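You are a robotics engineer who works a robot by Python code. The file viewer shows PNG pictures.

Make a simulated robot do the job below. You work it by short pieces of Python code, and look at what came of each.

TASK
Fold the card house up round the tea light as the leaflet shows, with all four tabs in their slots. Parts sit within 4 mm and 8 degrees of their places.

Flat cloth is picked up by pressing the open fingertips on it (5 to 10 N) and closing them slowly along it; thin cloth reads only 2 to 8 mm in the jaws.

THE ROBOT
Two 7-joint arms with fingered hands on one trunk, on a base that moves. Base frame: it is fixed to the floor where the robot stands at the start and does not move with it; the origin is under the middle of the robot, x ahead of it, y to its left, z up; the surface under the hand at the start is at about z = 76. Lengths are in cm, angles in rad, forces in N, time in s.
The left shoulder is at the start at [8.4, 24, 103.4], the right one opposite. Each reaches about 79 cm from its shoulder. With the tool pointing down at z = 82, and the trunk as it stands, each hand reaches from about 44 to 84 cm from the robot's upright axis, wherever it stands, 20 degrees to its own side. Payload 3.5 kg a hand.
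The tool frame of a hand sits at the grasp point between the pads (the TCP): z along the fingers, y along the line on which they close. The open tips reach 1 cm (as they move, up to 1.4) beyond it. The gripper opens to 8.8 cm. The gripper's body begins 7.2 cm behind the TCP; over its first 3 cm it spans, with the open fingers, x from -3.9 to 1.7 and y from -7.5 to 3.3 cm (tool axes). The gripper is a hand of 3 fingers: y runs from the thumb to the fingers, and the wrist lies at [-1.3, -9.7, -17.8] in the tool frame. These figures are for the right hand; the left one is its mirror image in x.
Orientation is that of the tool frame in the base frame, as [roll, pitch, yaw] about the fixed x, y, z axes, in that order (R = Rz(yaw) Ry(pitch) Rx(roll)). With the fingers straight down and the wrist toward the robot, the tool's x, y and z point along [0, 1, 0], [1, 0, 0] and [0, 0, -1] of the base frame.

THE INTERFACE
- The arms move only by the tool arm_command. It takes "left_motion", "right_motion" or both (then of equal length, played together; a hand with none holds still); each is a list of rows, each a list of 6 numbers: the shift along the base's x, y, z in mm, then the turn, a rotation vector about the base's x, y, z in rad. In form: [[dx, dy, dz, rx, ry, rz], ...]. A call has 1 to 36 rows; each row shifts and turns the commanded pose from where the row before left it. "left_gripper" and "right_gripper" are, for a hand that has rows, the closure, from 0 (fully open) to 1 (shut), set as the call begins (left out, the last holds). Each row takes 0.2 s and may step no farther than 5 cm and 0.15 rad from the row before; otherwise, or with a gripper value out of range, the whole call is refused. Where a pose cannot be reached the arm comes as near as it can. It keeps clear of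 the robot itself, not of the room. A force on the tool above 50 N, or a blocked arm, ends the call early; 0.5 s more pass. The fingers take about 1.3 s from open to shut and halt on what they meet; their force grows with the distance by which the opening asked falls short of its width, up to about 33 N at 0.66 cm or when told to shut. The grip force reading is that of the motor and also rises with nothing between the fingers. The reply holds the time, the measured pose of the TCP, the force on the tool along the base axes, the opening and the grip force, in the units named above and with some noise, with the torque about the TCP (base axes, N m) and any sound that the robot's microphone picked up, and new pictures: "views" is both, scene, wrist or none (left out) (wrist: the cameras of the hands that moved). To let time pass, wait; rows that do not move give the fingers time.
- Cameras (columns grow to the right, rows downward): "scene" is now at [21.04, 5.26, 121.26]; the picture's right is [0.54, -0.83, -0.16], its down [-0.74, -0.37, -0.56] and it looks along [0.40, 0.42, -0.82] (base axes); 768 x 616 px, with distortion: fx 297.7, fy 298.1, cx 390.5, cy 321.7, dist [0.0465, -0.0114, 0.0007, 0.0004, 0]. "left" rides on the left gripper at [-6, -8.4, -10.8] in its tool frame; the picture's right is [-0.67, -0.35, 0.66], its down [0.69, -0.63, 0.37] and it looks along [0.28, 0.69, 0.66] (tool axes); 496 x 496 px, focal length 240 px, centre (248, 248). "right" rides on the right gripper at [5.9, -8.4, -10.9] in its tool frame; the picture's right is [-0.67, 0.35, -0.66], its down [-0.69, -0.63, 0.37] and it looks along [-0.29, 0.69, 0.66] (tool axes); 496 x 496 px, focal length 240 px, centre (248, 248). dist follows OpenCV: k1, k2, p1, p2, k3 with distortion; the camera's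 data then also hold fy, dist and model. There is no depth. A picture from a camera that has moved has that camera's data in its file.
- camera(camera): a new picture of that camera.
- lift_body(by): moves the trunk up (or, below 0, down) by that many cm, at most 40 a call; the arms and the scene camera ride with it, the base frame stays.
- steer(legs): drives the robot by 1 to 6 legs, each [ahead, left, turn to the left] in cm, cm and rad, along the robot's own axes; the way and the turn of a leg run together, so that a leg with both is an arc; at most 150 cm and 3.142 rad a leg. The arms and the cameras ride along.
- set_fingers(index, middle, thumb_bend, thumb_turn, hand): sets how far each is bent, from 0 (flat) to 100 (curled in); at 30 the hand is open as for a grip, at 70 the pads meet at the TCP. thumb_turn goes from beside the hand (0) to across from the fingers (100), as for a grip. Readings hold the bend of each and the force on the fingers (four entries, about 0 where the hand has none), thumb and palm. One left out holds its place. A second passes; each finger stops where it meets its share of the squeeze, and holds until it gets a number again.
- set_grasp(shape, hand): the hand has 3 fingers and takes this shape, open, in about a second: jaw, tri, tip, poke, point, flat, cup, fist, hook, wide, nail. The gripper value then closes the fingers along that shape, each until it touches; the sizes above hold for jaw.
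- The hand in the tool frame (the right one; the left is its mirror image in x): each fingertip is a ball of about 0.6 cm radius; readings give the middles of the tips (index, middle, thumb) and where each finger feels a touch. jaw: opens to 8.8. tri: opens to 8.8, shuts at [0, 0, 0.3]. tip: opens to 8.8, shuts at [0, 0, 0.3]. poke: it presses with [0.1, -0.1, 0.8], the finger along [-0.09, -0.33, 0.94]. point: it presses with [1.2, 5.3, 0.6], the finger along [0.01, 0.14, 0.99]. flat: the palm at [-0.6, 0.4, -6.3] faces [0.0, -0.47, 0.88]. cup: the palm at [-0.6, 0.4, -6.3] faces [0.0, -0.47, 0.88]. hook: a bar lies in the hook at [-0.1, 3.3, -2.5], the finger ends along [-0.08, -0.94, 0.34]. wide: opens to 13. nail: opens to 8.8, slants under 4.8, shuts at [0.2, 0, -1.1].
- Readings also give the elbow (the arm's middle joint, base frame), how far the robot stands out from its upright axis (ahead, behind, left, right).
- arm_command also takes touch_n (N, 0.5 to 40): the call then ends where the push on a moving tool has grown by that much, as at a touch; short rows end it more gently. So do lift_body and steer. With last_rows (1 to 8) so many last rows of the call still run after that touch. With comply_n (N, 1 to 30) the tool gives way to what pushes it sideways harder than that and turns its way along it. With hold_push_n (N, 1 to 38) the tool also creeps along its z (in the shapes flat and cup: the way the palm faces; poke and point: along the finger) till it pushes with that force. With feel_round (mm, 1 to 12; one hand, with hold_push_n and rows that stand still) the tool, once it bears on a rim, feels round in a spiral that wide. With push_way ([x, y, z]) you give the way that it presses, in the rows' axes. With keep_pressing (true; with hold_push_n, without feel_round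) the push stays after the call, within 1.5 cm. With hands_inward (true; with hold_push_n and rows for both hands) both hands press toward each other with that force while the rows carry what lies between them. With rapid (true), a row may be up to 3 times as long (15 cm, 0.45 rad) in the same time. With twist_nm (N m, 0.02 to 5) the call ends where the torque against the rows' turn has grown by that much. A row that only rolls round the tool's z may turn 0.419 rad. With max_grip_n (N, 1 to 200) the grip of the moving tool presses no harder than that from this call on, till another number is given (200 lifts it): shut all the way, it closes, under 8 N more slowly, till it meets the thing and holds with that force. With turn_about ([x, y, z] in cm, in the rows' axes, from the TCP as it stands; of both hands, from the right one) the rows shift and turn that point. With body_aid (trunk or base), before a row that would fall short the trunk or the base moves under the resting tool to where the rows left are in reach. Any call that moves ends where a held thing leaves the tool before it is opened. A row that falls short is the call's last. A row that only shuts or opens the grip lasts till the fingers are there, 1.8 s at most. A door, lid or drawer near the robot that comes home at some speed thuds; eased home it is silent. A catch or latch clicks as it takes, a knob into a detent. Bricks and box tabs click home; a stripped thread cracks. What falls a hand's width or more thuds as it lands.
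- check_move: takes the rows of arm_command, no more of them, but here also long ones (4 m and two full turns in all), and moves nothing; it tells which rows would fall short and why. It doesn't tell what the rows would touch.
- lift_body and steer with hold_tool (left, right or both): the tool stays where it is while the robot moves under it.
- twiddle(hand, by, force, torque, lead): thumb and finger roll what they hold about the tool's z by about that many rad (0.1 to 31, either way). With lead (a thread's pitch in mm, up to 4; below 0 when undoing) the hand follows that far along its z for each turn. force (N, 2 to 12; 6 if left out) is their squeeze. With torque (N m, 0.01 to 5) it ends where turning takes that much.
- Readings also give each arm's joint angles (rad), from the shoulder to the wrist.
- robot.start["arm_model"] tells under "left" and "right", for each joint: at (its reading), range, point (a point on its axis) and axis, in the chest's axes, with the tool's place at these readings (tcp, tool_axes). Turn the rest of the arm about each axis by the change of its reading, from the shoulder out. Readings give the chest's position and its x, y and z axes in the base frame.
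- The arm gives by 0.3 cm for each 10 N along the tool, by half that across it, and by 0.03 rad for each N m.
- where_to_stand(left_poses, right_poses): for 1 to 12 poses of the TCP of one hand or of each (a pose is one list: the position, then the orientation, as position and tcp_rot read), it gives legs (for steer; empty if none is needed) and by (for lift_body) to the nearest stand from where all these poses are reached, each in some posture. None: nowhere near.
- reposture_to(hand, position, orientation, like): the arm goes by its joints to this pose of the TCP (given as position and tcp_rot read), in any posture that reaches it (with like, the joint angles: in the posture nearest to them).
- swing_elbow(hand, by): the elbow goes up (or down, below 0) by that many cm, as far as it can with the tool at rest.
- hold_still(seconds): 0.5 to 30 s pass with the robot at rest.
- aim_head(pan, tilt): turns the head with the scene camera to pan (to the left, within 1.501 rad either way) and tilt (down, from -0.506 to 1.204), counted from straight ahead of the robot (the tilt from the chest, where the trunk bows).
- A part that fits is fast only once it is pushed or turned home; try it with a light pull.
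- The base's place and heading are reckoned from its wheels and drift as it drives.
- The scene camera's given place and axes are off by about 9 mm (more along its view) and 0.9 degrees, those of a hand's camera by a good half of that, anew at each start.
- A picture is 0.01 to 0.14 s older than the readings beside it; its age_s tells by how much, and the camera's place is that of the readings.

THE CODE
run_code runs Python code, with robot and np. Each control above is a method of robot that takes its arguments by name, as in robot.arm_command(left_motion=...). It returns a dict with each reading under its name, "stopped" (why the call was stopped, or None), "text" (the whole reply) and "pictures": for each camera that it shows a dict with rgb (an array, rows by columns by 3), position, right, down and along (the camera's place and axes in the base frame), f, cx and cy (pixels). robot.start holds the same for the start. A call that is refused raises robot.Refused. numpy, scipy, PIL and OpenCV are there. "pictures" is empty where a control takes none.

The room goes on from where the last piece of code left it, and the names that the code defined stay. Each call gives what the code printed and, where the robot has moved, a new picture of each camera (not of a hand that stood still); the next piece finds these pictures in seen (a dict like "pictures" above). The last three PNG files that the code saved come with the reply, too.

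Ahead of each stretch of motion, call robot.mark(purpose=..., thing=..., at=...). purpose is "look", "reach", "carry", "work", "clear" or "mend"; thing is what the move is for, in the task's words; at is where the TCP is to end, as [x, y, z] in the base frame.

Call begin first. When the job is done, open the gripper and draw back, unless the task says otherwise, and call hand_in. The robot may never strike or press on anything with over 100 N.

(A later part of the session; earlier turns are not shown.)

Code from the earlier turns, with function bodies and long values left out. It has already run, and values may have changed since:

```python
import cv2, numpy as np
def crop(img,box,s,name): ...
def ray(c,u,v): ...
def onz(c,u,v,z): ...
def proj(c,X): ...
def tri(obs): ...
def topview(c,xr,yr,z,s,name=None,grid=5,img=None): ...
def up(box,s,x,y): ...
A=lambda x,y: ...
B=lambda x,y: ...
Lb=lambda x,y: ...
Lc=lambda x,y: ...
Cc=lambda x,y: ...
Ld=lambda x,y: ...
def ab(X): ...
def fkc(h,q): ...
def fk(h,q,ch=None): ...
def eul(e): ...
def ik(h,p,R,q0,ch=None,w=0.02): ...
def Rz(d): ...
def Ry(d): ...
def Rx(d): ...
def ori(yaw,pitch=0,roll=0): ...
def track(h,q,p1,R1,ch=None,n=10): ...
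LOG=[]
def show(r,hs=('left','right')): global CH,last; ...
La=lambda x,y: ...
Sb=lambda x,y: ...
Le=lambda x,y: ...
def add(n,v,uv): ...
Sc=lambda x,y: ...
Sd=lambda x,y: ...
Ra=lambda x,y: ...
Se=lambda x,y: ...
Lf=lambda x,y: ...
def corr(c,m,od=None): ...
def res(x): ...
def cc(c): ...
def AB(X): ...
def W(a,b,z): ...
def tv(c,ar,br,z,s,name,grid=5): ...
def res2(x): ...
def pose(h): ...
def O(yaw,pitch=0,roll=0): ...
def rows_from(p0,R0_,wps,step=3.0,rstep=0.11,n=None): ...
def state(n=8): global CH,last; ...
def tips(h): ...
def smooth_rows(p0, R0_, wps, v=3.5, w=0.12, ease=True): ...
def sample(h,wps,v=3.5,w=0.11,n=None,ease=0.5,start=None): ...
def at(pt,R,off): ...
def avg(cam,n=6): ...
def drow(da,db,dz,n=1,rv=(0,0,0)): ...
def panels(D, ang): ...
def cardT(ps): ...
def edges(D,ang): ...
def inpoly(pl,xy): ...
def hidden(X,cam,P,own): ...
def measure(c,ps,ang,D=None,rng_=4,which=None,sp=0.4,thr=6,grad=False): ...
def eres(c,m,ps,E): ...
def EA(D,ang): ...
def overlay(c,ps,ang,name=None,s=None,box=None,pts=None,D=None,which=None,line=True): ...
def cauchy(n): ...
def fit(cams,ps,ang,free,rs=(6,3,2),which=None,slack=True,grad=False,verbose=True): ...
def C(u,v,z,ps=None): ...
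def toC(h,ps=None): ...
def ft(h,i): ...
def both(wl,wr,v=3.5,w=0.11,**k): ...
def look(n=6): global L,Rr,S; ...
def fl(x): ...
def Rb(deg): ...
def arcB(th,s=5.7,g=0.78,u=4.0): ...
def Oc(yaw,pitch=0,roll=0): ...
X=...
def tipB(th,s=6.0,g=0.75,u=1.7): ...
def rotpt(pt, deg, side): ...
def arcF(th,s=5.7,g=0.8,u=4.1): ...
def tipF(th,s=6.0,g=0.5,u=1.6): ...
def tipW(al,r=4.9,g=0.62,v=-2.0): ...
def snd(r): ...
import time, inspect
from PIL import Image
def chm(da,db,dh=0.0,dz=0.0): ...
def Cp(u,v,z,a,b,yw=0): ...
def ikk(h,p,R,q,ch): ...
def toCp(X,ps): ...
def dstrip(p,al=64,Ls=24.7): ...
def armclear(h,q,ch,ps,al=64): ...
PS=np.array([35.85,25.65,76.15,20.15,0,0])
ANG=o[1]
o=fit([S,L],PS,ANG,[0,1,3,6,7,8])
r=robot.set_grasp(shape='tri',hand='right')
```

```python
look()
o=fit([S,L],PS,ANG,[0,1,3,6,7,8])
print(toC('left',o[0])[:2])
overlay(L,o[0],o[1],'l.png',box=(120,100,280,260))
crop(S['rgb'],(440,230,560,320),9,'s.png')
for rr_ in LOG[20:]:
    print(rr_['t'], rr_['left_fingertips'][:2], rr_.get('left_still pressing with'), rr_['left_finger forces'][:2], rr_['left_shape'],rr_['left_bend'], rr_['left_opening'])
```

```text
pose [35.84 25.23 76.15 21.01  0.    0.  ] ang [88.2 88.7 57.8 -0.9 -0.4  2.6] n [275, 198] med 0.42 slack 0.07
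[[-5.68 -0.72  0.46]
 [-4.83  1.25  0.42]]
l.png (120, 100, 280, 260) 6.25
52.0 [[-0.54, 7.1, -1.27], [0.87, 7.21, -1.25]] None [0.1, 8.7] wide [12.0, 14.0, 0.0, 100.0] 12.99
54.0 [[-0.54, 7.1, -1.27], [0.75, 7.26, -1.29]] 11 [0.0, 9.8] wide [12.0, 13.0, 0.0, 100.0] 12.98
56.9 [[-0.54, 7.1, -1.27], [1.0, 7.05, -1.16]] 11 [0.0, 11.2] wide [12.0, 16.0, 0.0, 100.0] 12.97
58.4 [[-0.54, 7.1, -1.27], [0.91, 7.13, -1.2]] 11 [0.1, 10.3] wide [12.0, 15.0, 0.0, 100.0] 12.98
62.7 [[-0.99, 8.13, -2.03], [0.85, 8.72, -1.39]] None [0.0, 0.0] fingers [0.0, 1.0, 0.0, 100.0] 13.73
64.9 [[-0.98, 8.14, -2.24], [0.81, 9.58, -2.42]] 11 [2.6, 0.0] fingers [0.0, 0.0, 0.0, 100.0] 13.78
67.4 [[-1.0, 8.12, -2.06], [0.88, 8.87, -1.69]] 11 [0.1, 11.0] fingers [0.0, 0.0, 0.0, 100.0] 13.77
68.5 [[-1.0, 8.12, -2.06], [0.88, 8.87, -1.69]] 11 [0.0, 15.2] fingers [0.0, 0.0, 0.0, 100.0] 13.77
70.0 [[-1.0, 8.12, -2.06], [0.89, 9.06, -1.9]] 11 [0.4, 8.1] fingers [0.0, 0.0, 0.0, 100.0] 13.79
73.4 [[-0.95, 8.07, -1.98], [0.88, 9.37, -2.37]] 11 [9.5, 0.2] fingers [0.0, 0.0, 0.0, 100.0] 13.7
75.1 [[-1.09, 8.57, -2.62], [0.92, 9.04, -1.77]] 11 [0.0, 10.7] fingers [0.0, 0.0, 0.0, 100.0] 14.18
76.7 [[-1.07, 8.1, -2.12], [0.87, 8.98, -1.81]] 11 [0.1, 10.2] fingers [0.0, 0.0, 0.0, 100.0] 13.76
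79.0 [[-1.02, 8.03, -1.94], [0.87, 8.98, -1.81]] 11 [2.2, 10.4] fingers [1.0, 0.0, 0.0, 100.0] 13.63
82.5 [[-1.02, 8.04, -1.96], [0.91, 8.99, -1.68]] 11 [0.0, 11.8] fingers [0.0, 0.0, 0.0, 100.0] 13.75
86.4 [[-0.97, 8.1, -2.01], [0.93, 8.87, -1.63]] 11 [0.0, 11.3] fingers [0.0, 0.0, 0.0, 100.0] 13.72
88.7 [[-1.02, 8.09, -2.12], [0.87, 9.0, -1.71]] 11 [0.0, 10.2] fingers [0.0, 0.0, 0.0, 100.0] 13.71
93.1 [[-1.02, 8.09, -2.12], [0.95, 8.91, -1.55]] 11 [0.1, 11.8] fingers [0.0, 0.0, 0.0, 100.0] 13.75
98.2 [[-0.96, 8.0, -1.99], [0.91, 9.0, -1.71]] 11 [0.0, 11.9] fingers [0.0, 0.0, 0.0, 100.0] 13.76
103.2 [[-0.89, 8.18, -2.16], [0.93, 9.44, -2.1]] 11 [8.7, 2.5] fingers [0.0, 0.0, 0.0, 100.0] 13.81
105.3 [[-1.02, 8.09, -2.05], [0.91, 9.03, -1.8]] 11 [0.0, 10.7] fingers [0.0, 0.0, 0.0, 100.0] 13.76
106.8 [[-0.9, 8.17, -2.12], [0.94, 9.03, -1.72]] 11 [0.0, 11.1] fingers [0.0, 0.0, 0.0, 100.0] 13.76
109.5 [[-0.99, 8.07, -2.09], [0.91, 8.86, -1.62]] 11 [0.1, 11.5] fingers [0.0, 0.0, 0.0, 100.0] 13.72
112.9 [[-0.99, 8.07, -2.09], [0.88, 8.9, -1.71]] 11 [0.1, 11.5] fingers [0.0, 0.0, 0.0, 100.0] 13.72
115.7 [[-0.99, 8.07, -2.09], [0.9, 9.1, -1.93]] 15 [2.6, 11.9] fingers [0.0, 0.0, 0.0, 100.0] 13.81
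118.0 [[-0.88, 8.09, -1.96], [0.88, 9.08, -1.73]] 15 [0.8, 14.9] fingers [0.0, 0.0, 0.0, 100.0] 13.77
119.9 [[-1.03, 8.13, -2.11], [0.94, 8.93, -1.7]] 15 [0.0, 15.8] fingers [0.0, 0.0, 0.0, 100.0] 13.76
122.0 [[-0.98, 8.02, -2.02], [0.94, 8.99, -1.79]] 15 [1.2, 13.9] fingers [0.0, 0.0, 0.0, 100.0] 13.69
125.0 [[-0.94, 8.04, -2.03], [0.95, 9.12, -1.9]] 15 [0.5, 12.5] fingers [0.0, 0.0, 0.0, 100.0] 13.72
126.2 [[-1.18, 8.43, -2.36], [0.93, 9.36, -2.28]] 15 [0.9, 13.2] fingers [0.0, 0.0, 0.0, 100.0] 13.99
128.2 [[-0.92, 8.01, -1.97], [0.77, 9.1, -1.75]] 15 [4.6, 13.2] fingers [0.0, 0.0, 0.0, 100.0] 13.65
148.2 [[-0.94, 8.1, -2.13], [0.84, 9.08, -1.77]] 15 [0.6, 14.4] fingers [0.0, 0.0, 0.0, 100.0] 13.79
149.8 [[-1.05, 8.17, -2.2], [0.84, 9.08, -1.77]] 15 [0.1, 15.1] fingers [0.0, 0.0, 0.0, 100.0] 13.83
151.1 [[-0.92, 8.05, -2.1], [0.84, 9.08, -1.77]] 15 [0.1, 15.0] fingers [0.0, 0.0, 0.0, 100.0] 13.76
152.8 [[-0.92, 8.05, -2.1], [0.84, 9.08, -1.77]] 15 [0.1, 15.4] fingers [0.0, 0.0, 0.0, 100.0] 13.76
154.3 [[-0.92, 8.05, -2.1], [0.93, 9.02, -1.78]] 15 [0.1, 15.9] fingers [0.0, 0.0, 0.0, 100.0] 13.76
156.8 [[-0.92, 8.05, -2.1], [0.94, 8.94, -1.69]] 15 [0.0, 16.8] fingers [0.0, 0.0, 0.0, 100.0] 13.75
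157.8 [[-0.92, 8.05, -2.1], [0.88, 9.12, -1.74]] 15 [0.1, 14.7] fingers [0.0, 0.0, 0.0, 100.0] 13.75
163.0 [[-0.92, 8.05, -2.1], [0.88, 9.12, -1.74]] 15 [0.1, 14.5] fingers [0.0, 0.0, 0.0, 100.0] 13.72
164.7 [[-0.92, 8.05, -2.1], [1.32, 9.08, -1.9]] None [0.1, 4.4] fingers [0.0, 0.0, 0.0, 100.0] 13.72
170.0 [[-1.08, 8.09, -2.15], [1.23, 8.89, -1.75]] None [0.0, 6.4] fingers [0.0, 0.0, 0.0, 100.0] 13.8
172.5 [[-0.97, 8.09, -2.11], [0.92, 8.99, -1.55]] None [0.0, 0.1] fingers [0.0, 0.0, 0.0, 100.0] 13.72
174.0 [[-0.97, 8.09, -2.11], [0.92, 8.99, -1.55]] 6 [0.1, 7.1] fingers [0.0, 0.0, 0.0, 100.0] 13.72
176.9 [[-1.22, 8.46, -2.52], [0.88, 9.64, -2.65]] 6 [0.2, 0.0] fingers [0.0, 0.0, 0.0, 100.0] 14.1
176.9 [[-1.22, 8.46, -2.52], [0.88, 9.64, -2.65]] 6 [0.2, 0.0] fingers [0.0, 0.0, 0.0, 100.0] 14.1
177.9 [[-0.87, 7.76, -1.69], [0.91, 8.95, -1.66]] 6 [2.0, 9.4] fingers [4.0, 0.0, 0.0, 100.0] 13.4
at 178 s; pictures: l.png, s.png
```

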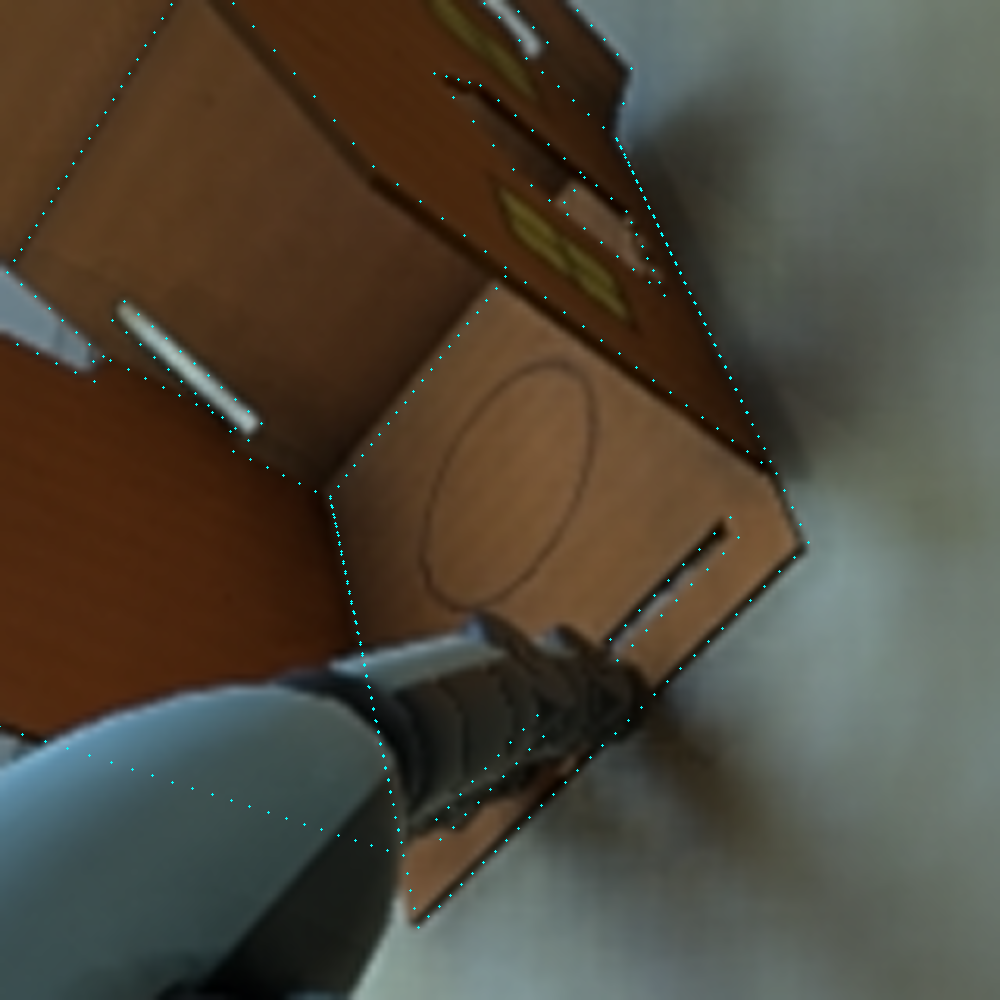

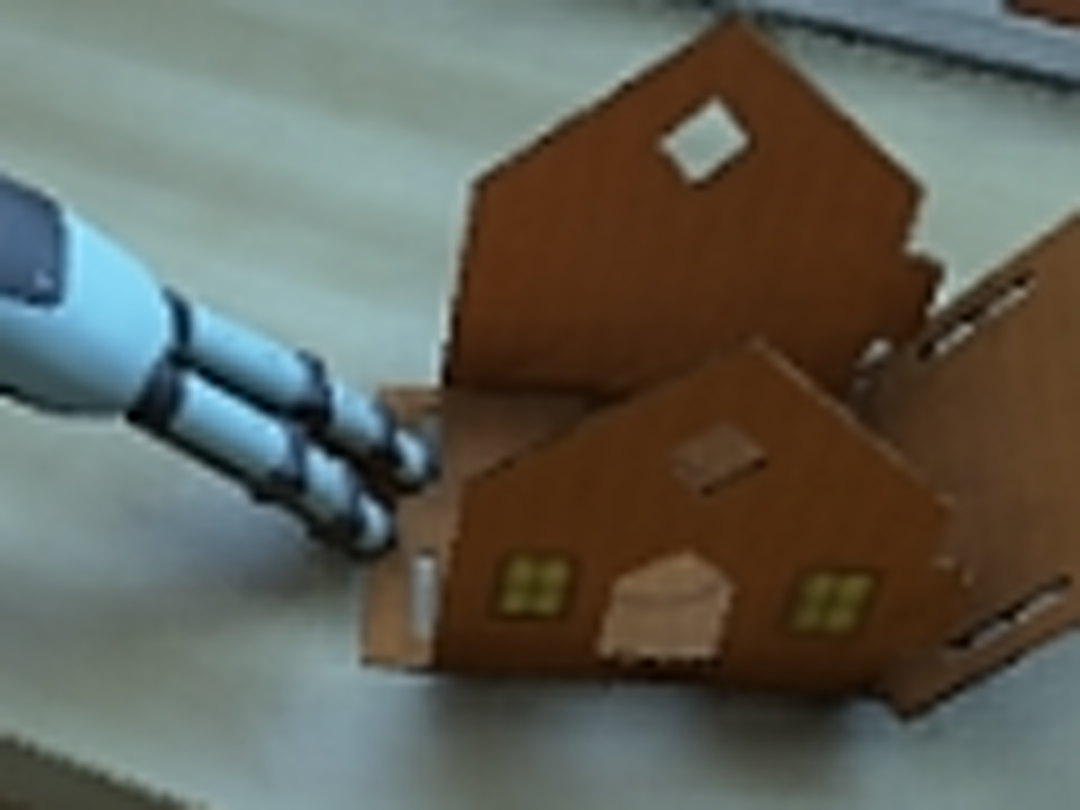

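```python
PS=o[0];ANG=o[1]
for rr_ in LOG[:21]:
    print(rr_['t'], rr_['left_fingertips'], rr_.get('left_still pressing with'), rr_['left_finger forces'][:5], rr_['left_shape'],rr_['left_bend'], rr_['left_opening'])
print()
for rr_ in LOG[18:]:
    print(rr_['t'], rr_['right_fingertips'][:2], rr_['right_finger forces'][:2], rr_['right_shape'],rr_['right_bend'])
```

```text
2.4 [[-0.57, 4.89, 0.28], [0.86, 5.01, 0.27], [0.05, -5.02, 0.11]] None [0.0, 0.0, 0.0, 0.0, 0.1] jaw [30.0, 30.0, 30.0, 97.0] 8.76
3.3 [[-0.88, 7.76, -1.57], [0.88, 8.53, -1.12], [-4.23, 4.13, -3.6]] None [0.1, 0.0, 0.0, 0.0, 0.0] flat [3.0, 4.0, 33.0, 18.0] 0.0
4.2 [[-0.48, 7.11, -1.14], [0.93, 7.25, -1.18], [-0.99, -6.24, -0.66]] None [0.1, 0.0, 0.1, 0.1, 0.0] wide [13.0, 13.0, 3.0, 76.0] 10.85
9.2 [[-0.43, 7.1, -1.31], [0.86, 7.12, -1.08], [0.12, -7.1, -1.31]] None [0.0, 0.0, 0.0, 0.0, 0.0] wide [12.0, 15.0, 0.0, 100.0] 12.97
11.8 [[-0.43, 7.1, -1.31], [0.86, 7.12, -1.08], [0.12, -7.1, -1.31]] None [0.0, 0.1, 0.0, 0.1, 0.0] wide [12.0, 15.0, 0.0, 100.0] 12.98
15.3 [[-0.43, 7.1, -1.31], [0.86, 7.13, -1.18], [0.12, -7.1, -1.31]] 5 [0.1, 5.7, 0.0, 0.0, 0.1] wide [12.0, 15.0, 0.0, 100.0] 12.98
20.5 [[-0.43, 7.05, -1.22], [0.94, 7.13, -1.18], [0.12, -7.1, -1.31]] 8 [0.4, 9.0, 0.1, 0.1, 0.1] wide [13.0, 15.0, 0.0, 100.0] 12.96
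21.4 [[-0.5, 6.95, -1.31], [0.94, 7.13, -1.18], [0.12, -7.1, -1.31]] 8 [0.3, 7.6, 0.0, 0.1, 0.0] wide [14.0, 15.0, 0.0, 100.0] 12.97
26.3 [[-0.44, 7.0, -1.17], [0.89, 7.19, -1.15], [0.12, -7.1, -1.31]] 8 [0.2, 17.1, 0.0, 0.1, 0.0] wide [13.0, 15.0, 0.0, 100.0] 12.98
29.1 [[-0.44, 7.0, -1.17], [0.94, 7.02, -1.18], [0.12, -7.1, -1.31]] None [0.1, 0.0, 0.0, 0.1, 0.1] wide [13.0, 16.0, 0.0, 100.0] 12.96
30.6 [[-0.44, 7.0, -1.17], [0.92, 7.05, -1.09], [0.12, -7.1, -1.31]] None [0.1, 0.1, 0.0, 0.1, 0.1] wide [13.0, 15.0, 0.0, 100.0] 12.97
32.2 [[-0.44, 7.0, -1.17], [0.92, 7.05, -1.09], [0.12, -7.1, -1.31]] None [0.1, 0.1, 0.0, 0.0, 0.1] wide [13.0, 15.0, 0.0, 100.0] 12.97
35.5 [[-0.44, 7.0, -1.17], [0.8, 7.14, -1.11], [0.12, -7.1, -1.31]] None [0.1, 2.2, 0.0, 0.0, 0.1] wide [13.0, 15.0, 0.0, 100.0] 12.98
38.0 [[-0.44, 7.0, -1.17], [1.03, 7.22, -1.17], [0.12, -7.1, -1.31]] None [0.0, 7.9, 0.1, 0.0, 0.1] wide [13.0, 15.0, 0.0, 100.0] 12.98
40.3 [[-0.44, 7.0, -1.17], [1.04, 6.97, -1.06], [0.12, -7.1, -1.31]] None [0.0, 0.0, 0.0, 0.0, 0.0] wide [13.0, 16.0, 0.0, 100.0] 12.96
41.5 [[-0.44, 7.0, -1.17], [1.04, 6.97, -1.06], [0.12, -7.1, -1.31]] None [0.0, 0.0, 0.0, 0.0, 0.0] wide [13.0, 16.0, 0.0, 100.0] 12.96
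42.6 [[-0.44, 7.0, -1.17], [0.98, 7.1, -1.13], [0.12, -7.1, -1.31]] None [0.0, 0.3, 0.0, 0.1, 0.0] wide [13.0, 15.0, 0.0, 100.0] 12.98
44.9 [[-0.47, 7.08, -1.19], [0.98, 7.1, -1.13], [0.12, -7.1, -1.31]] None [1.4, 2.8, 0.0, 0.0, 0.1] wide [12.0, 15.0, 0.0, 100.0] 12.92
46.6 [[-0.48, 7.02, -1.22], [0.99, 7.13, -1.22], [0.12, -7.1, -1.31]] None [1.3, 3.7, 0.0, 0.0, 0.0] wide [13.0, 15.0, 0.0, 100.0] 12.99
49.3 [[-0.54, 7.1, -1.27], [1.02, 7.08, -1.02], [0.12, -7.1, -1.31]] None [0.0, 5.6, 0.0, 0.0, 0.0] wide [12.0, 15.0, 0.0, 100.0] 12.99
52.0 [[-0.54, 7.1, -1.27], [0.87, 7.21, -1.25], [0.12, -7.1, -1.31]] None [0.1, 8.7, 0.0, 0.1, 0.1] wide [12.0, 14.0, 0.0, 100.0] 12.99

46.6 [[0.95, 7.99, -1.95], [-0.91, 8.88, -1.65]] [0.0, 0.0] fingers [0.0, 1.0, 0.0, 6.0]
49.3 [[0.95, 7.99, -1.95], [-0.91, 8.88, -1.65]] [0.1, 0.0] fingers [0.0, 1.0, 0.0, 6.0]
52.0 [[0.95, 7.99, -1.95], [-0.91, 8.88, -1.65]] [1.1, 0.1] fingers [0.0, 1.0, 0.0, 6.0]
54.0 [[0.86, 7.79, -1.73], [-0.91, 8.88, -1.65]] [1.1, 0.1] fingers [1.0, 1.0, 0.0, 6.0]
56.9 [[0.96, 8.02, -1.83], [-0.91, 8.88, -1.65]] [0.9, 0.0] fingers [0.0, 1.0, 0.0, 6.0]
58.4 [[1.07, 8.03, -1.92], [-0.91, 8.88, -1.65]] [0.3, 0.0] fingers [0.0, 1.0, 0.0, 6.0]
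62.7 [[1.07, 8.03, -1.92], [-0.91, 8.88, -1.65]] [0.1, 0.0] fingers [0.0, 1.0, 0.0, 6.0]
64.9 [[1.07, 8.03, -1.92], [-0.91, 8.88, -1.65]] [0.1, 0.1] fingers [0.0, 1.0, 0.0, 6.0]
67.4 [[0.88, 8.04, -1.83], [-0.91, 8.88, -1.65]] [0.7, 0.0] fingers [0.0, 1.0, 0.0, 6.0]
68.5 [[0.71, 8.17, -1.98], [-0.91, 8.88, -1.65]] [3.0, 0.1] fingers [0.0, 1.0, 0.0, 6.0]
70.0 [[1.05, 8.01, -1.92], [-0.91, 8.88, -1.65]] [0.1, 0.0] fingers [0.0, 1.0, 0.0, 6.0]
73.4 [[1.05, 8.01, -1.92], [-0.91, 8.88, -1.65]] [0.0, 0.1] fingers [0.0, 1.0, 0.0, 6.0]
75.1 [[0.92, 7.94, -1.99], [-0.91, 8.88, -1.65]] [0.5, 0.0] fingers [0.0, 1.0, 0.0, 6.0]
76.7 [[0.92, 7.94, -1.99], [-0.91, 8.88, -1.65]] [0.6, 0.0] fingers [0.0, 1.0, 0.0, 6.0]
79.0 [[1.04, 7.99, -1.93], [-0.91, 8.88, -1.65]] [0.0, 0.1] fingers [0.0, 1.0, 0.0, 6.0]
82.5 [[1.04, 7.99, -1.93], [-1.09, 8.92, -1.62]] [0.0, 0.3] fingers [0.0, 1.0, 0.0, 6.0]
86.4 [[1.04, 7.99, -1.93], [-0.81, 8.73, -1.57]] [0.1, 0.7] fingers [0.0, 1.0, 0.0, 6.0]
88.7 [[1.04, 7.99, -1.93], [-0.89, 8.83, -1.71]] [0.1, 0.0] fingers [0.0, 0.0, 0.0, 6.0]
93.1 [[1.04, 7.99, -1.93], [-0.89, 8.83, -1.71]] [0.0, 0.1] fingers [0.0, 0.0, 0.0, 6.0]
98.2 [[1.04, 7.99, -1.93], [-0.89, 8.83, -1.71]] [0.0, 0.1] fingers [0.0, 1.0, 0.0, 6.0]
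103.2 [[1.04, 7.99, -1.93], [-0.89, 8.83, -1.71]] [0.0, 0.0] fingers [0.0, 1.0, 0.0, 6.0]
105.3 [[1.04, 7.99, -1.93], [-0.89, 8.83, -1.71]] [0.1, 0.0] fingers [0.0, 1.0, 0.0, 6.0]
106.8 [[1.04, 7.99, -1.93], [-0.89, 8.83, -1.71]] [0.2, 0.5] fingers [0.0, 0.0, 0.0, 6.0]
109.5 [[1.03, 8.1, -2.13], [-1.08, 9.11, -1.84]] [0.5, 2.6] fingers [0.0, 0.0, 0.0, 6.0]
112.9 [[0.9, 8.02, -1.92], [-0.91, 8.86, -1.54]] [0.0, 0.1] fingers [0.0, 0.0, 0.0, 6.0]
115.7 [[0.97, 8.09, -2.02], [-0.91, 8.86, -1.54]] [0.2, 0.6] fingers [0.0, 0.0, 0.0, 6.0]
118.0 [[0.89, 8.02, -1.88], [-0.91, 8.86, -1.54]] [0.8, 0.0] fingers [1.0, 0.0, 0.0, 6.0]
119.9 [[0.89, 8.02, -1.88], [-0.91, 8.86, -1.54]] [0.7, 0.1] fingers [1.0, 0.0, 0.0, 6.0]
122.0 [[0.86, 8.04, -1.9], [-0.91, 8.86, -1.54]] [1.2, 0.0] fingers [1.0, 0.0, 0.0, 6.0]
125.0 [[0.86, 8.04, -1.9], [-0.91, 8.86, -1.54]] [3.0, 0.0] fingers [1.0, 0.0, 0.0, 6.0]
126.2 [[0.87, 8.0, -2.03], [-0.91, 8.86, -1.54]] [0.4, 0.1] fingers [0.0, 0.0, 0.0, 6.0]
128.2 [[0.77, 8.01, -1.94], [-0.91, 8.86, -1.54]] [2.5, 0.0] fingers [1.0, 0.0, 0.0, 6.0]
148.2 [[0.77, 8.01, -1.94], [-0.91, 8.86, -1.54]] [2.6, 0.0] fingers [1.0, 0.0, 0.0, 6.0]
149.8 [[0.88, 8.02, -1.99], [-0.91, 8.86, -1.54]] [0.3, 0.0] fingers [0.0, 0.0, 0.0, 6.0]
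151.1 [[0.88, 8.02, -1.99], [-0.91, 8.86, -1.54]] [0.2, 0.1] fingers [0.0, 0.0, 0.0, 6.0]
152.8 [[0.9, 8.11, -1.99], [-0.91, 8.86, -1.54]] [0.0, 0.0] fingers [0.0, 0.0, 0.0, 6.0]
154.3 [[0.84, 7.98, -1.99], [-0.91, 8.86, -1.54]] [0.4, 0.1] fingers [0.0, 0.0, 0.0, 6.0]
156.8 [[0.65, 7.89, -1.91], [-0.91, 8.86, -1.54]] [5.2, 0.0] fingers [2.0, 0.0, 0.0, 6.0]
157.8 [[0.7, 7.87, -1.85], [-0.91, 8.86, -1.54]] [6.6, 0.6] fingers [2.0, 0.0, 0.0, 6.0]
163.0 [[1.05, 8.1, -2.01], [-0.91, 8.86, -1.54]] [0.1, 0.0] fingers [0.0, 0.0, 0.0, 6.0]
164.7 [[1.05, 8.1, -2.01], [-0.91, 8.86, -1.54]] [0.1, 0.0] fingers [0.0, 0.0, 0.0, 6.0]
170.0 [[1.05, 8.1, -2.01], [-0.91, 8.86, -1.54]] [0.0, 0.3] fingers [0.0, 0.0, 0.0, 6.0]
172.5 [[1.05, 8.1, -2.01], [-0.91, 8.86, -1.54]] [0.1, 0.0] fingers [0.0, 0.0, 0.0, 6.0]
174.0 [[1.05, 8.1, -2.01], [-0.91, 8.86, -1.54]] [0.0, 0.0] fingers [0.0, 0.0, 0.0, 6.0]
176.9 [[1.05, 8.1, -2.01], [-0.91, 8.86, -1.54]] [0.0, 0.0] flat [0.0, 0.0, 32.0, 0.0]
176.9 [[1.05, 8.1, -2.01], [-0.91, 8.86, -1.54]] [0.0, 0.0] flat [0.0, 0.0, 32.0, 0.0]
177.9 [[0.75, 5.02, 0.18], [-0.72, 5.1, 0.26]] [0.1, 0.0] tri [29.0, 29.0, 33.0, 88.0]
at 178 s; pictures: none, as the robot has not moved
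```

```python
cl=toC('left')[1]
d=(W(*C(-2.75,1.9,0))-W(*C(cl[0],cl[1],0)))*10
robot.mark(purpose='mend',thing='card floor',at=[float(x) for x in pose('left')[0]+d/10])
rl=[[0,0,7,0,0,0],[0,0,6.5,0,0,0]]+[[float(d[0]*f),float(d[1]*f),0,0,0,0] for f in (0.3,0.4,0.3)]
r=robot.arm_command(left_motion=rl); show(r,('left',)); print(toC('left')[:2])
look()
o=fit([S,L],PS,ANG,[0,1,2,3,4,5,6,7,8]); print(toC('left',[o[0][0],o[0][1],76.15,o[0][3],0,0])[:2])
```

```text
t 179.4 stopped None
left [25.29, 40.44, 76.63] [-2.999, -0.062, 0.69] F [-0.2, 0.2, -0.4] T [-0.02, 0.0, -0.02] open 13.76 bend [0.0, 0.0, 0.0, 100.0] ff [0.0, 0.0, 0.0, 0.1, 0.0, 0.0] 
   q [0.965, 1.025, -0.581, 1.724, 1.724, -1.464, 0.084] elb [-4.79, 58.64, 92.22]
[[-3.69 -0.12  1.3 ]
 [-3.18  1.87  0.93]]
pose [36.16 25.45 76.18 19.19  0.32 -2.71] ang [88.5 88.5 57.5 -0.9 -0.4  2.6] n [269, 205] med 0.39 slack 0.09
[[-3.58 -0.6   1.3 ]
 [-3.13  1.4   0.93]]
at 179 s; pictures: scene, left
```

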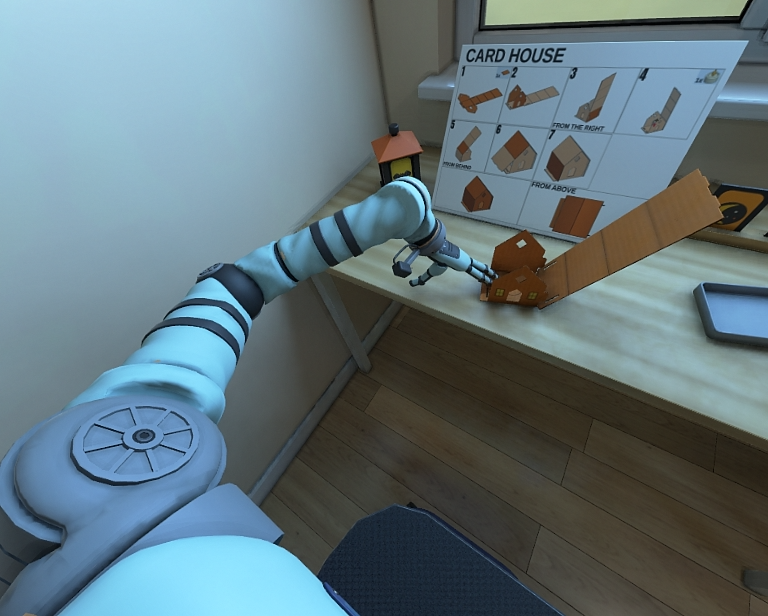

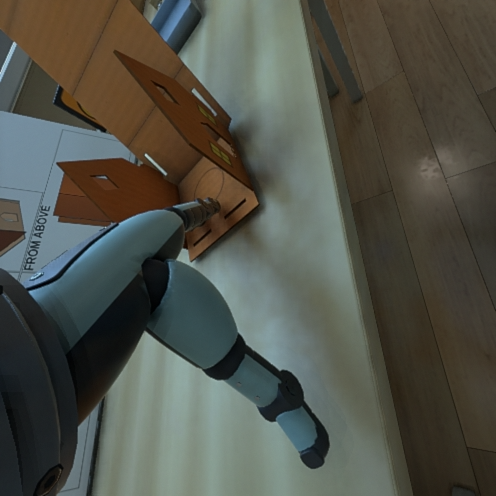

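```python
PS=np.array([o[0][0],o[0][1],76.15,o[0][3],0,0])
d=(W(*C(0.35,0.6,0))-W(*C(0,0,0)))*10
r=robot.arm_command(left_motion=[[float(d[0]*0.6),float(d[1]*0.6),0.5,0,0,0],[float(d[0]*0.4),float(d[1]*0.4),0.5,0,0,0],[0]*6],left_gripper=0); show(r,('left',)); print(r['left_shape'],r['left_fingertips']); print(toC('left'))
if r['left_shape']=='wide' and toC('left')[1][0]>-5.1:
    robot.mark(purpose='work',thing='card floor',at=[float(x) for x in pose('left')[0]+np.array([0,0,-0.5])])
    r=robot.arm_command(left_motion=[[0,0,-2.5,0,0,0]]+[[0]*6]*3,hold_push_n=6,push_way=[0,0,-1],keep_pressing=True); show(r,('left',))
    look()
    o=fit([S,L],PS,ANG,[0,1,3,6,7,8]); PS=o[0]; ANG=o[1]; print(toC('left'))
```

```text
t 180.4 stopped None
left [26.25, 40.5, 76.63] [-3.001, -0.066, 0.691] F [-0.2, -0.8, 1.5] T [-0.05, 0.01, -0.04] open 12.93 bend [13.0, 16.0, 0.0, 100.0] ff [0.0, 0.4, 0.1, 0.1, 0.0, 0.0] 
   q [0.984, 1.007, -0.586, 1.688, 1.728, -1.47, 0.068] elb [-4.22, 58.26, 92.37]
wide [[-0.54, 6.92, -1.22], [0.9, 6.98, -1.14], [-0.02, -6.96, -1.22]]
[[ -4.53   0.46   0.68]
 [ -4.78   1.88   0.69]
 [-18.06  -1.99   2.66]]
t 181.6 stopped None
left [26.14, 40.37, 76.42] [-3.013, -0.062, 0.691] F [-0.1, 0.7, 5.5] T [-0.32, -0.24, -0.01] open 12.97 bend [13.0, 14.0, 0.0, 100.0] ff [0.3, 4.9, 0.0, 0.0, 0.0, 0.1] 
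   q [0.972, 1.005, -0.579, 1.688, 1.719, -1.452, 0.054] elb [-4.58, 58.03, 92.06]
pose [36.13 25.96 76.15 19.38  0.    0.  ] ang [88.  88.7 57.3 -0.9 -0.4  2.6] n [270, 201] med 0.42 slack 0.13
[[ -3.98   0.16   0.56]
 [ -3.96   1.7    0.56]
 [-17.65  -2.22   2.43]]
at 182 s; pictures: scene, left
```

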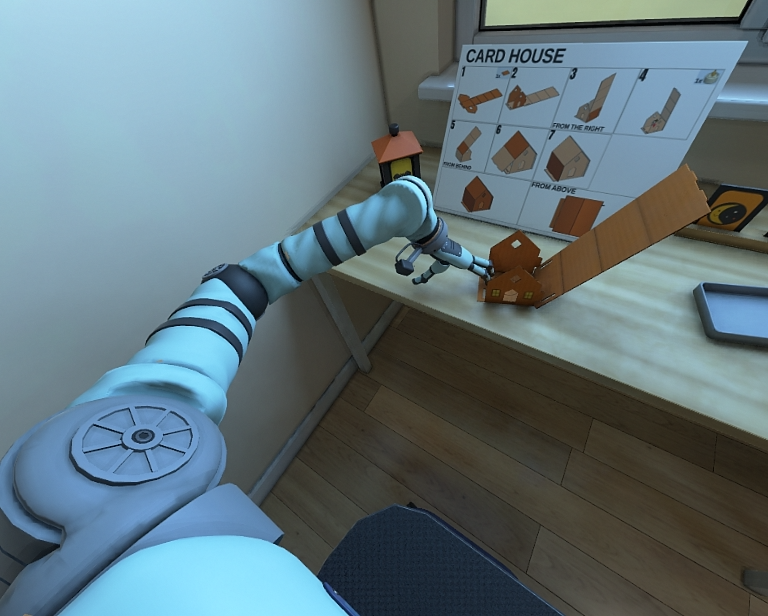

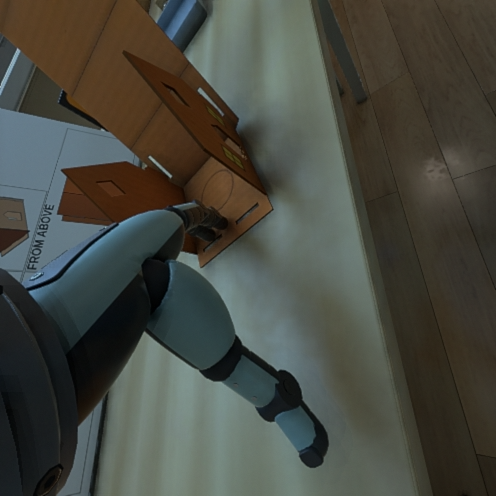

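```python
pr,_=pose('right')
robot.mark(purpose='reach',thing='tea light',at=[float(x) for x in pr+W(19,0,0)-W(0,0,0)])
r=robot.steer(legs=[[19,0,0]],hold_tool='left'); show(r)
print(r['robot x, y, heading'], AB(np.array(r['right_position'])), AB(np.array(r['left_position'])))
print([l for l in r['text'].split('\n') if not l.startswith(('left','right','chest'))])
look()
Image.fromarray(Rr['rgb']).resize((992,992),Image.LANCZOS).save('r.png')
```

```text
t 186.2 stopped None
left [25.97, 40.54, 76.51] [-3.012, -0.066, 0.69] F [-1.3, 0.7, 5.7] T [-0.32, -0.32, -0.03] open 12.96 bend [13.0, 15.0, 0.0, 100.0] ff [0.0, 6.3, 0.0, 0.1, 0.0, 0.1] 
   q [0.483, 1.361, -0.415, 2.431, 1.52, -1.258, 0.391] elb [1.23, 66.97, 96.14]
right [62.7, 5.26, 93.11] [-3.042, 0.004, 1.541] F [-0.5, -0.8, 0.4] T [-0.02, 0.0, -0.01] open 8.41 bend [30.0, 30.0, 32.0, 97.0] ff [0.0, 0.1, 0.1, 0.1, 0.1, 0.0] 
   q [1.644, 0.815, -0.887, 1.262, 1.578, -1.848, 1.468] elb [35.36, -15.97, 104.07]
[-8.98, 12.92, 0.146] [62.78877214 -4.06542664 93.11      ] [31.6769355  36.25609269 76.51      ]
['t: 186.2', 'trunk travel left (down, up): [-12.7, 32.7]', 'robot x, y, heading: [-8.98, 12.92, 0.146]', 'stands out: [76.5, 25.1, 59.2, 42.1]', 'head pan, tilt: [0.593, 0.731]']
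at 186 s; pictures: scene, right, r.png
```

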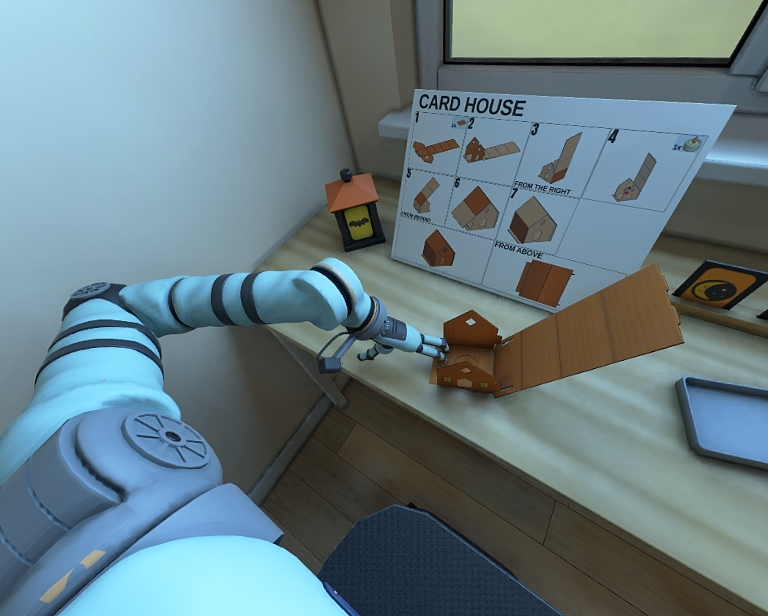

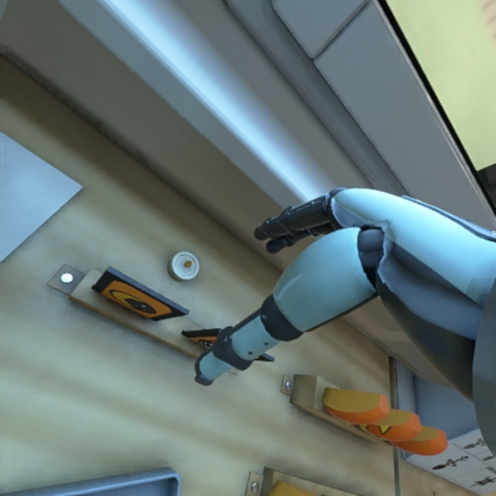

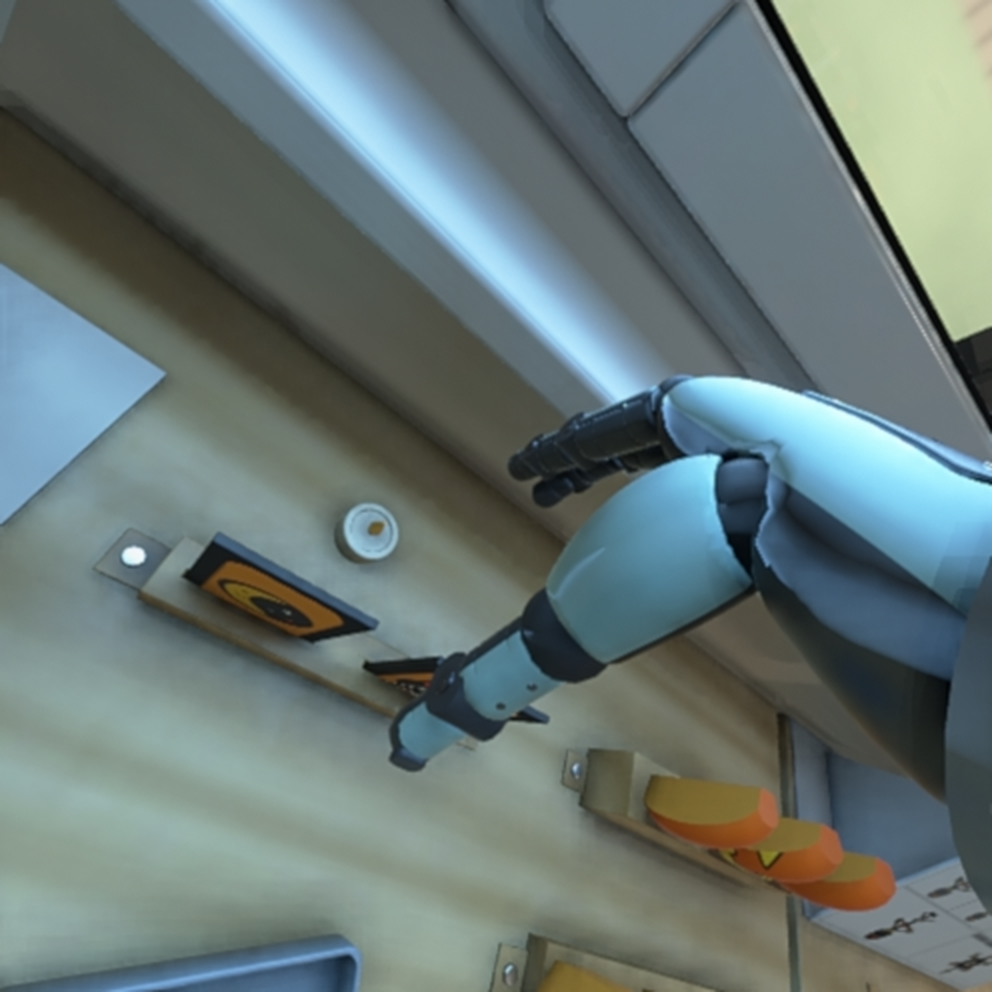

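```python
Rt1=Rr; St1=S
crop(Rr['rgb'],(160,242,208,290),20,'r.png')
crop(Rr['rgb'],(80,250,290,390),5,'r2.png')
crop(S['rgb'],(660,240,768,330),9,'s.png')
print(AB(Rr['position']))
o=fit([S,L],PS,ANG,[0,1,3,6,7,8]); print(toC('left',o[0]))
```

```text
[ 56.41319011   2.86275171 104.73065377]
pose [35.82 26.25 76.15 19.56  0.    0.  ] ang [87.9 88.4 57.5 -0.9 -0.4  2.6] n [265, 199] med 0.41 slack 0.1
[[ -3.7    0.28   0.63]
 [ -4.     1.74   0.6 ]
 [-17.48  -2.1    2.52]]
at 186 s; pictures: r.png, r2.png, s.png
```

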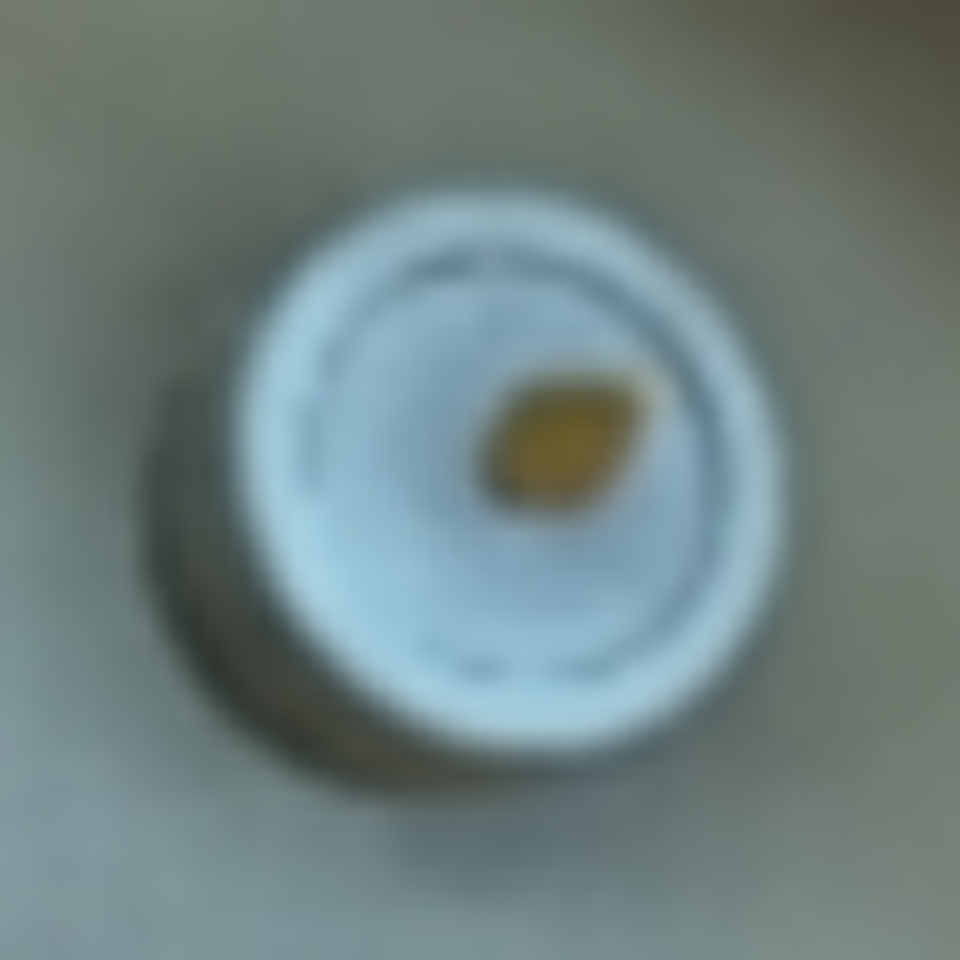

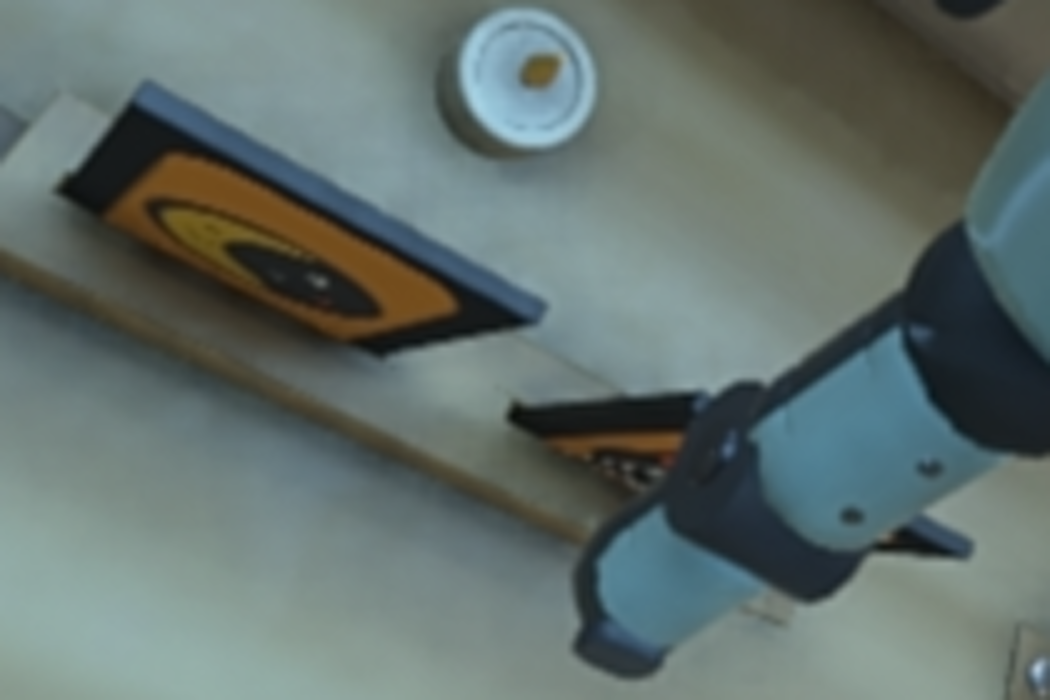

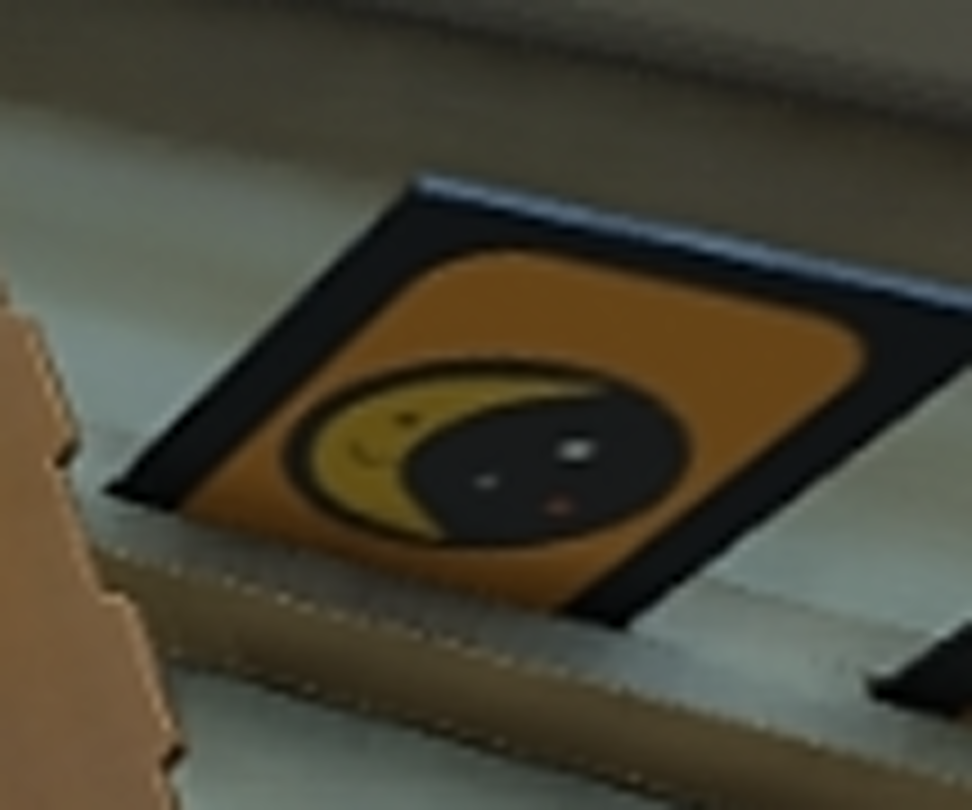

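```python
def cp(box,s,x,y): return (box[0]+x/s-0.5, box[1]+y/s-0.5)
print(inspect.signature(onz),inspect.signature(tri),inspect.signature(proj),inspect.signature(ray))
bx=(160,242,208,290)
top=[cp(bx,20,*p) for p in [(490,187),(330,248),(240,400),(262,570),(380,712),(540,755),(700,695),(788,520),(750,350),(640,230)]]
bot=[cp(bx,20,*p) for p in [(158,420),(143,520),(180,650),(270,755),(400,797)]]
def circfit(P2):
    A_=np.c_[2*P2,np.ones(len(P2))]; s_=np.linalg.lstsq(A_,(P2**2).sum(1),rcond=None)[0]
    return s_[:2], np.sqrt(s_[2]+s_[0]**2+s_[1]**2)
for z in (77.4,77.6,77.8,78.0):
    P2=np.array([AB(onz(Rr,p,z))[:2] for p in top]); c_,r_=circfit(P2)
    Pb=np.array([AB(onz(Rr,p,76.0))[:2] for p in bot])
    print(z,np.round(c_,2),round(r_,2),np.round(np.linalg.norm(Pb-c_,axis=1),2))
b2=(80,250,290,390); b3=(660,240,768,330)
X=tri([Rr,S],[cp(b2,5,133,100),cp(b3,9,412,190)]); print(X, AB(X[0] if isinstance(X,tuple) else X))
X=tri([Rr,S],[cp(b2,5,372,352),cp(b3,9,615,622)]); print(X, AB(X[0] if isinstance(X,tuple) else X))
for nm,p in [('moon TL front',(133,100)),('moon TL back',(147,80)),('moon TR front',(538,324)),('moon TR back',(549,304)),('owl TL',(700,396)),('owl TR back',(975,543))]:
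    print(nm,np.round(AB(onz(Rr,cp(b2,5,*p),85.9)),1))
```

```text
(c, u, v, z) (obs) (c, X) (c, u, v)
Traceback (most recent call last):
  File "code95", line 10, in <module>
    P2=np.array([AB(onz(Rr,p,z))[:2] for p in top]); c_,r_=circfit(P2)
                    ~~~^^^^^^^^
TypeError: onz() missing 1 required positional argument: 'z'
at 186 s; pictures: none, as the robot has not moved
```

```python
for z in (77.4,77.6,77.8,78.0):
    P2=np.array([AB(onz(Rr,*p,z))[:2] for p in top]); c_,r_=circfit(P2)
    Pb=np.array([AB(onz(Rr,*p,76.0))[:2] for p in bot])
    print(z,np.round(c_,2),round(r_,2),np.round(np.linalg.norm(Pb-c_,axis=1),2))
b2=(80,250,290,390); b3=(660,240,768,330)
def tri2(obs):
    A_=np.zeros((3,3)); b_=np.zeros(3)
    for c,p in obs:
        d=ray(c,*p); d=np.array(d[1] if isinstance(d,tuple) else d); d/=np.linalg.norm(d); M=np.eye(3)-np.outer(d,d); A_+=M; b_+=M@c['position']
    X=np.linalg.solve(A_,b_); return X,[np.round(np.array(proj(c,X)).ravel()-np.array(p),1) for c,p in obs]
X,e=tri2([(Rr,cp(b2,5,133,100)),(S,cp(b3,9,412,190))]); print(AB(X),e)
X2,e=tri2([(Rr,cp(b2,5,372,352)),(S,cp(b3,9,615,622))]); print(AB(X2),e)
for nm,p in [('moon TL front',(133,100)),('moon TL back',(147,80)),('moon TR front',(538,324)),('moon TR back',(549,304)),('owl TL',(700,396)),('owl TR back',(975,543))]:
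    print(nm,np.round(AB(onz(Rr,*cp(b2,5,*p),X[2])),1))
```

```text
77.4 [69.77 -4.2 ] 1.84 [1.88 1.89 1.9  1.91 1.83]
77.6 [69.67 -4.15] 1.83 [1.81 1.8  1.79 1.81 1.76]
77.8 [69.57 -4.1 ] 1.82 [1.74 1.7  1.68 1.71 1.69]
78.0 [69.47 -4.05] 1.8 [1.68 1.61 1.57 1.61 1.63]
[62.14986329  2.85864888 85.48581776] [array([-0.4, -0.5]), array([0.4, 0.2])]
[62.19472354 -3.81032762 78.00595935] [array([-0.5, -0.4]), array([0.6, 0.1])]
moon TL front [62.1  2.8 85.5]
moon TL back [62.5  2.8 85.5]
moon TR front [62.1 -4.2 85.5]
moon TR back [62.5 -4.2 85.5]
owl TL [62.4 -7.6 85.5]
owl TR back [ 62.5 -14.6  85.5]
at 186 s; pictures: none, as the robot has not moved
```

```python
TL=np.array([69.7,-4.15])
Rg=O(-10,-5)
wr=[(W(67.2,-4.15,91.3),Rg),(W(69.3,-4.15,87.0),Rg),(W(69.65,-4.15,82.5),Rg),(W(69.65,-4.15,79.0),Rg)]
rr=sample('right',wr,v=2.2)
print(len(rr)); t_=robot.check_move(right_motion=rr)['text']; print(t_)
if t_.startswith('every row'):
    robot.mark(purpose='reach',thing='tea light',at=[float(x) for x in W(69.65,-4.15,77.7)])
    r=robot.arm_command(right_motion=rr,right_gripper=0.32); show(r,('right',))
    print(r['right_fingertips'],r['right_shape']); print(tips('right'))
    look(); crop(Rr['rgb'],(150,170,350,370),5,'r.png')
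```

```text
10
every row is in reach
right fingertips at the last pose, as now bent (base frame): [[74.5, 6.9, 78.4], [74.5, 5.4, 78.3], [64.6, 6.3, 79.3]]
t 189.4 stopped None
right [69.57, 6.16, 79.05] [-3.05, 0.001, 1.543] F [-0.9, -0.1, -0.2] T [0.0, -0.01, -0.01] open 5.74 bend [43.0, 43.0, 45.0, 99.0] ff [0.0, 0.1, 0.0, 0.2, 0.0, 0.0] 
   q [1.567, 0.517, -0.925, 0.665, 1.25, -1.325, 1.04] elb [35.75, -7.81, 98.99]
[[0.71, 3.64, 0.29], [-0.67, 3.6, 0.31], [-0.02, -3.62, 0.23]] tri
[[73.38318878 -4.12291301 78.4275746 ]
 [73.10033821 -5.47427314 78.41269703]
 [66.14309706 -3.57495759 79.15208604]]
at 189 s; pictures: scene, right, r.png
```

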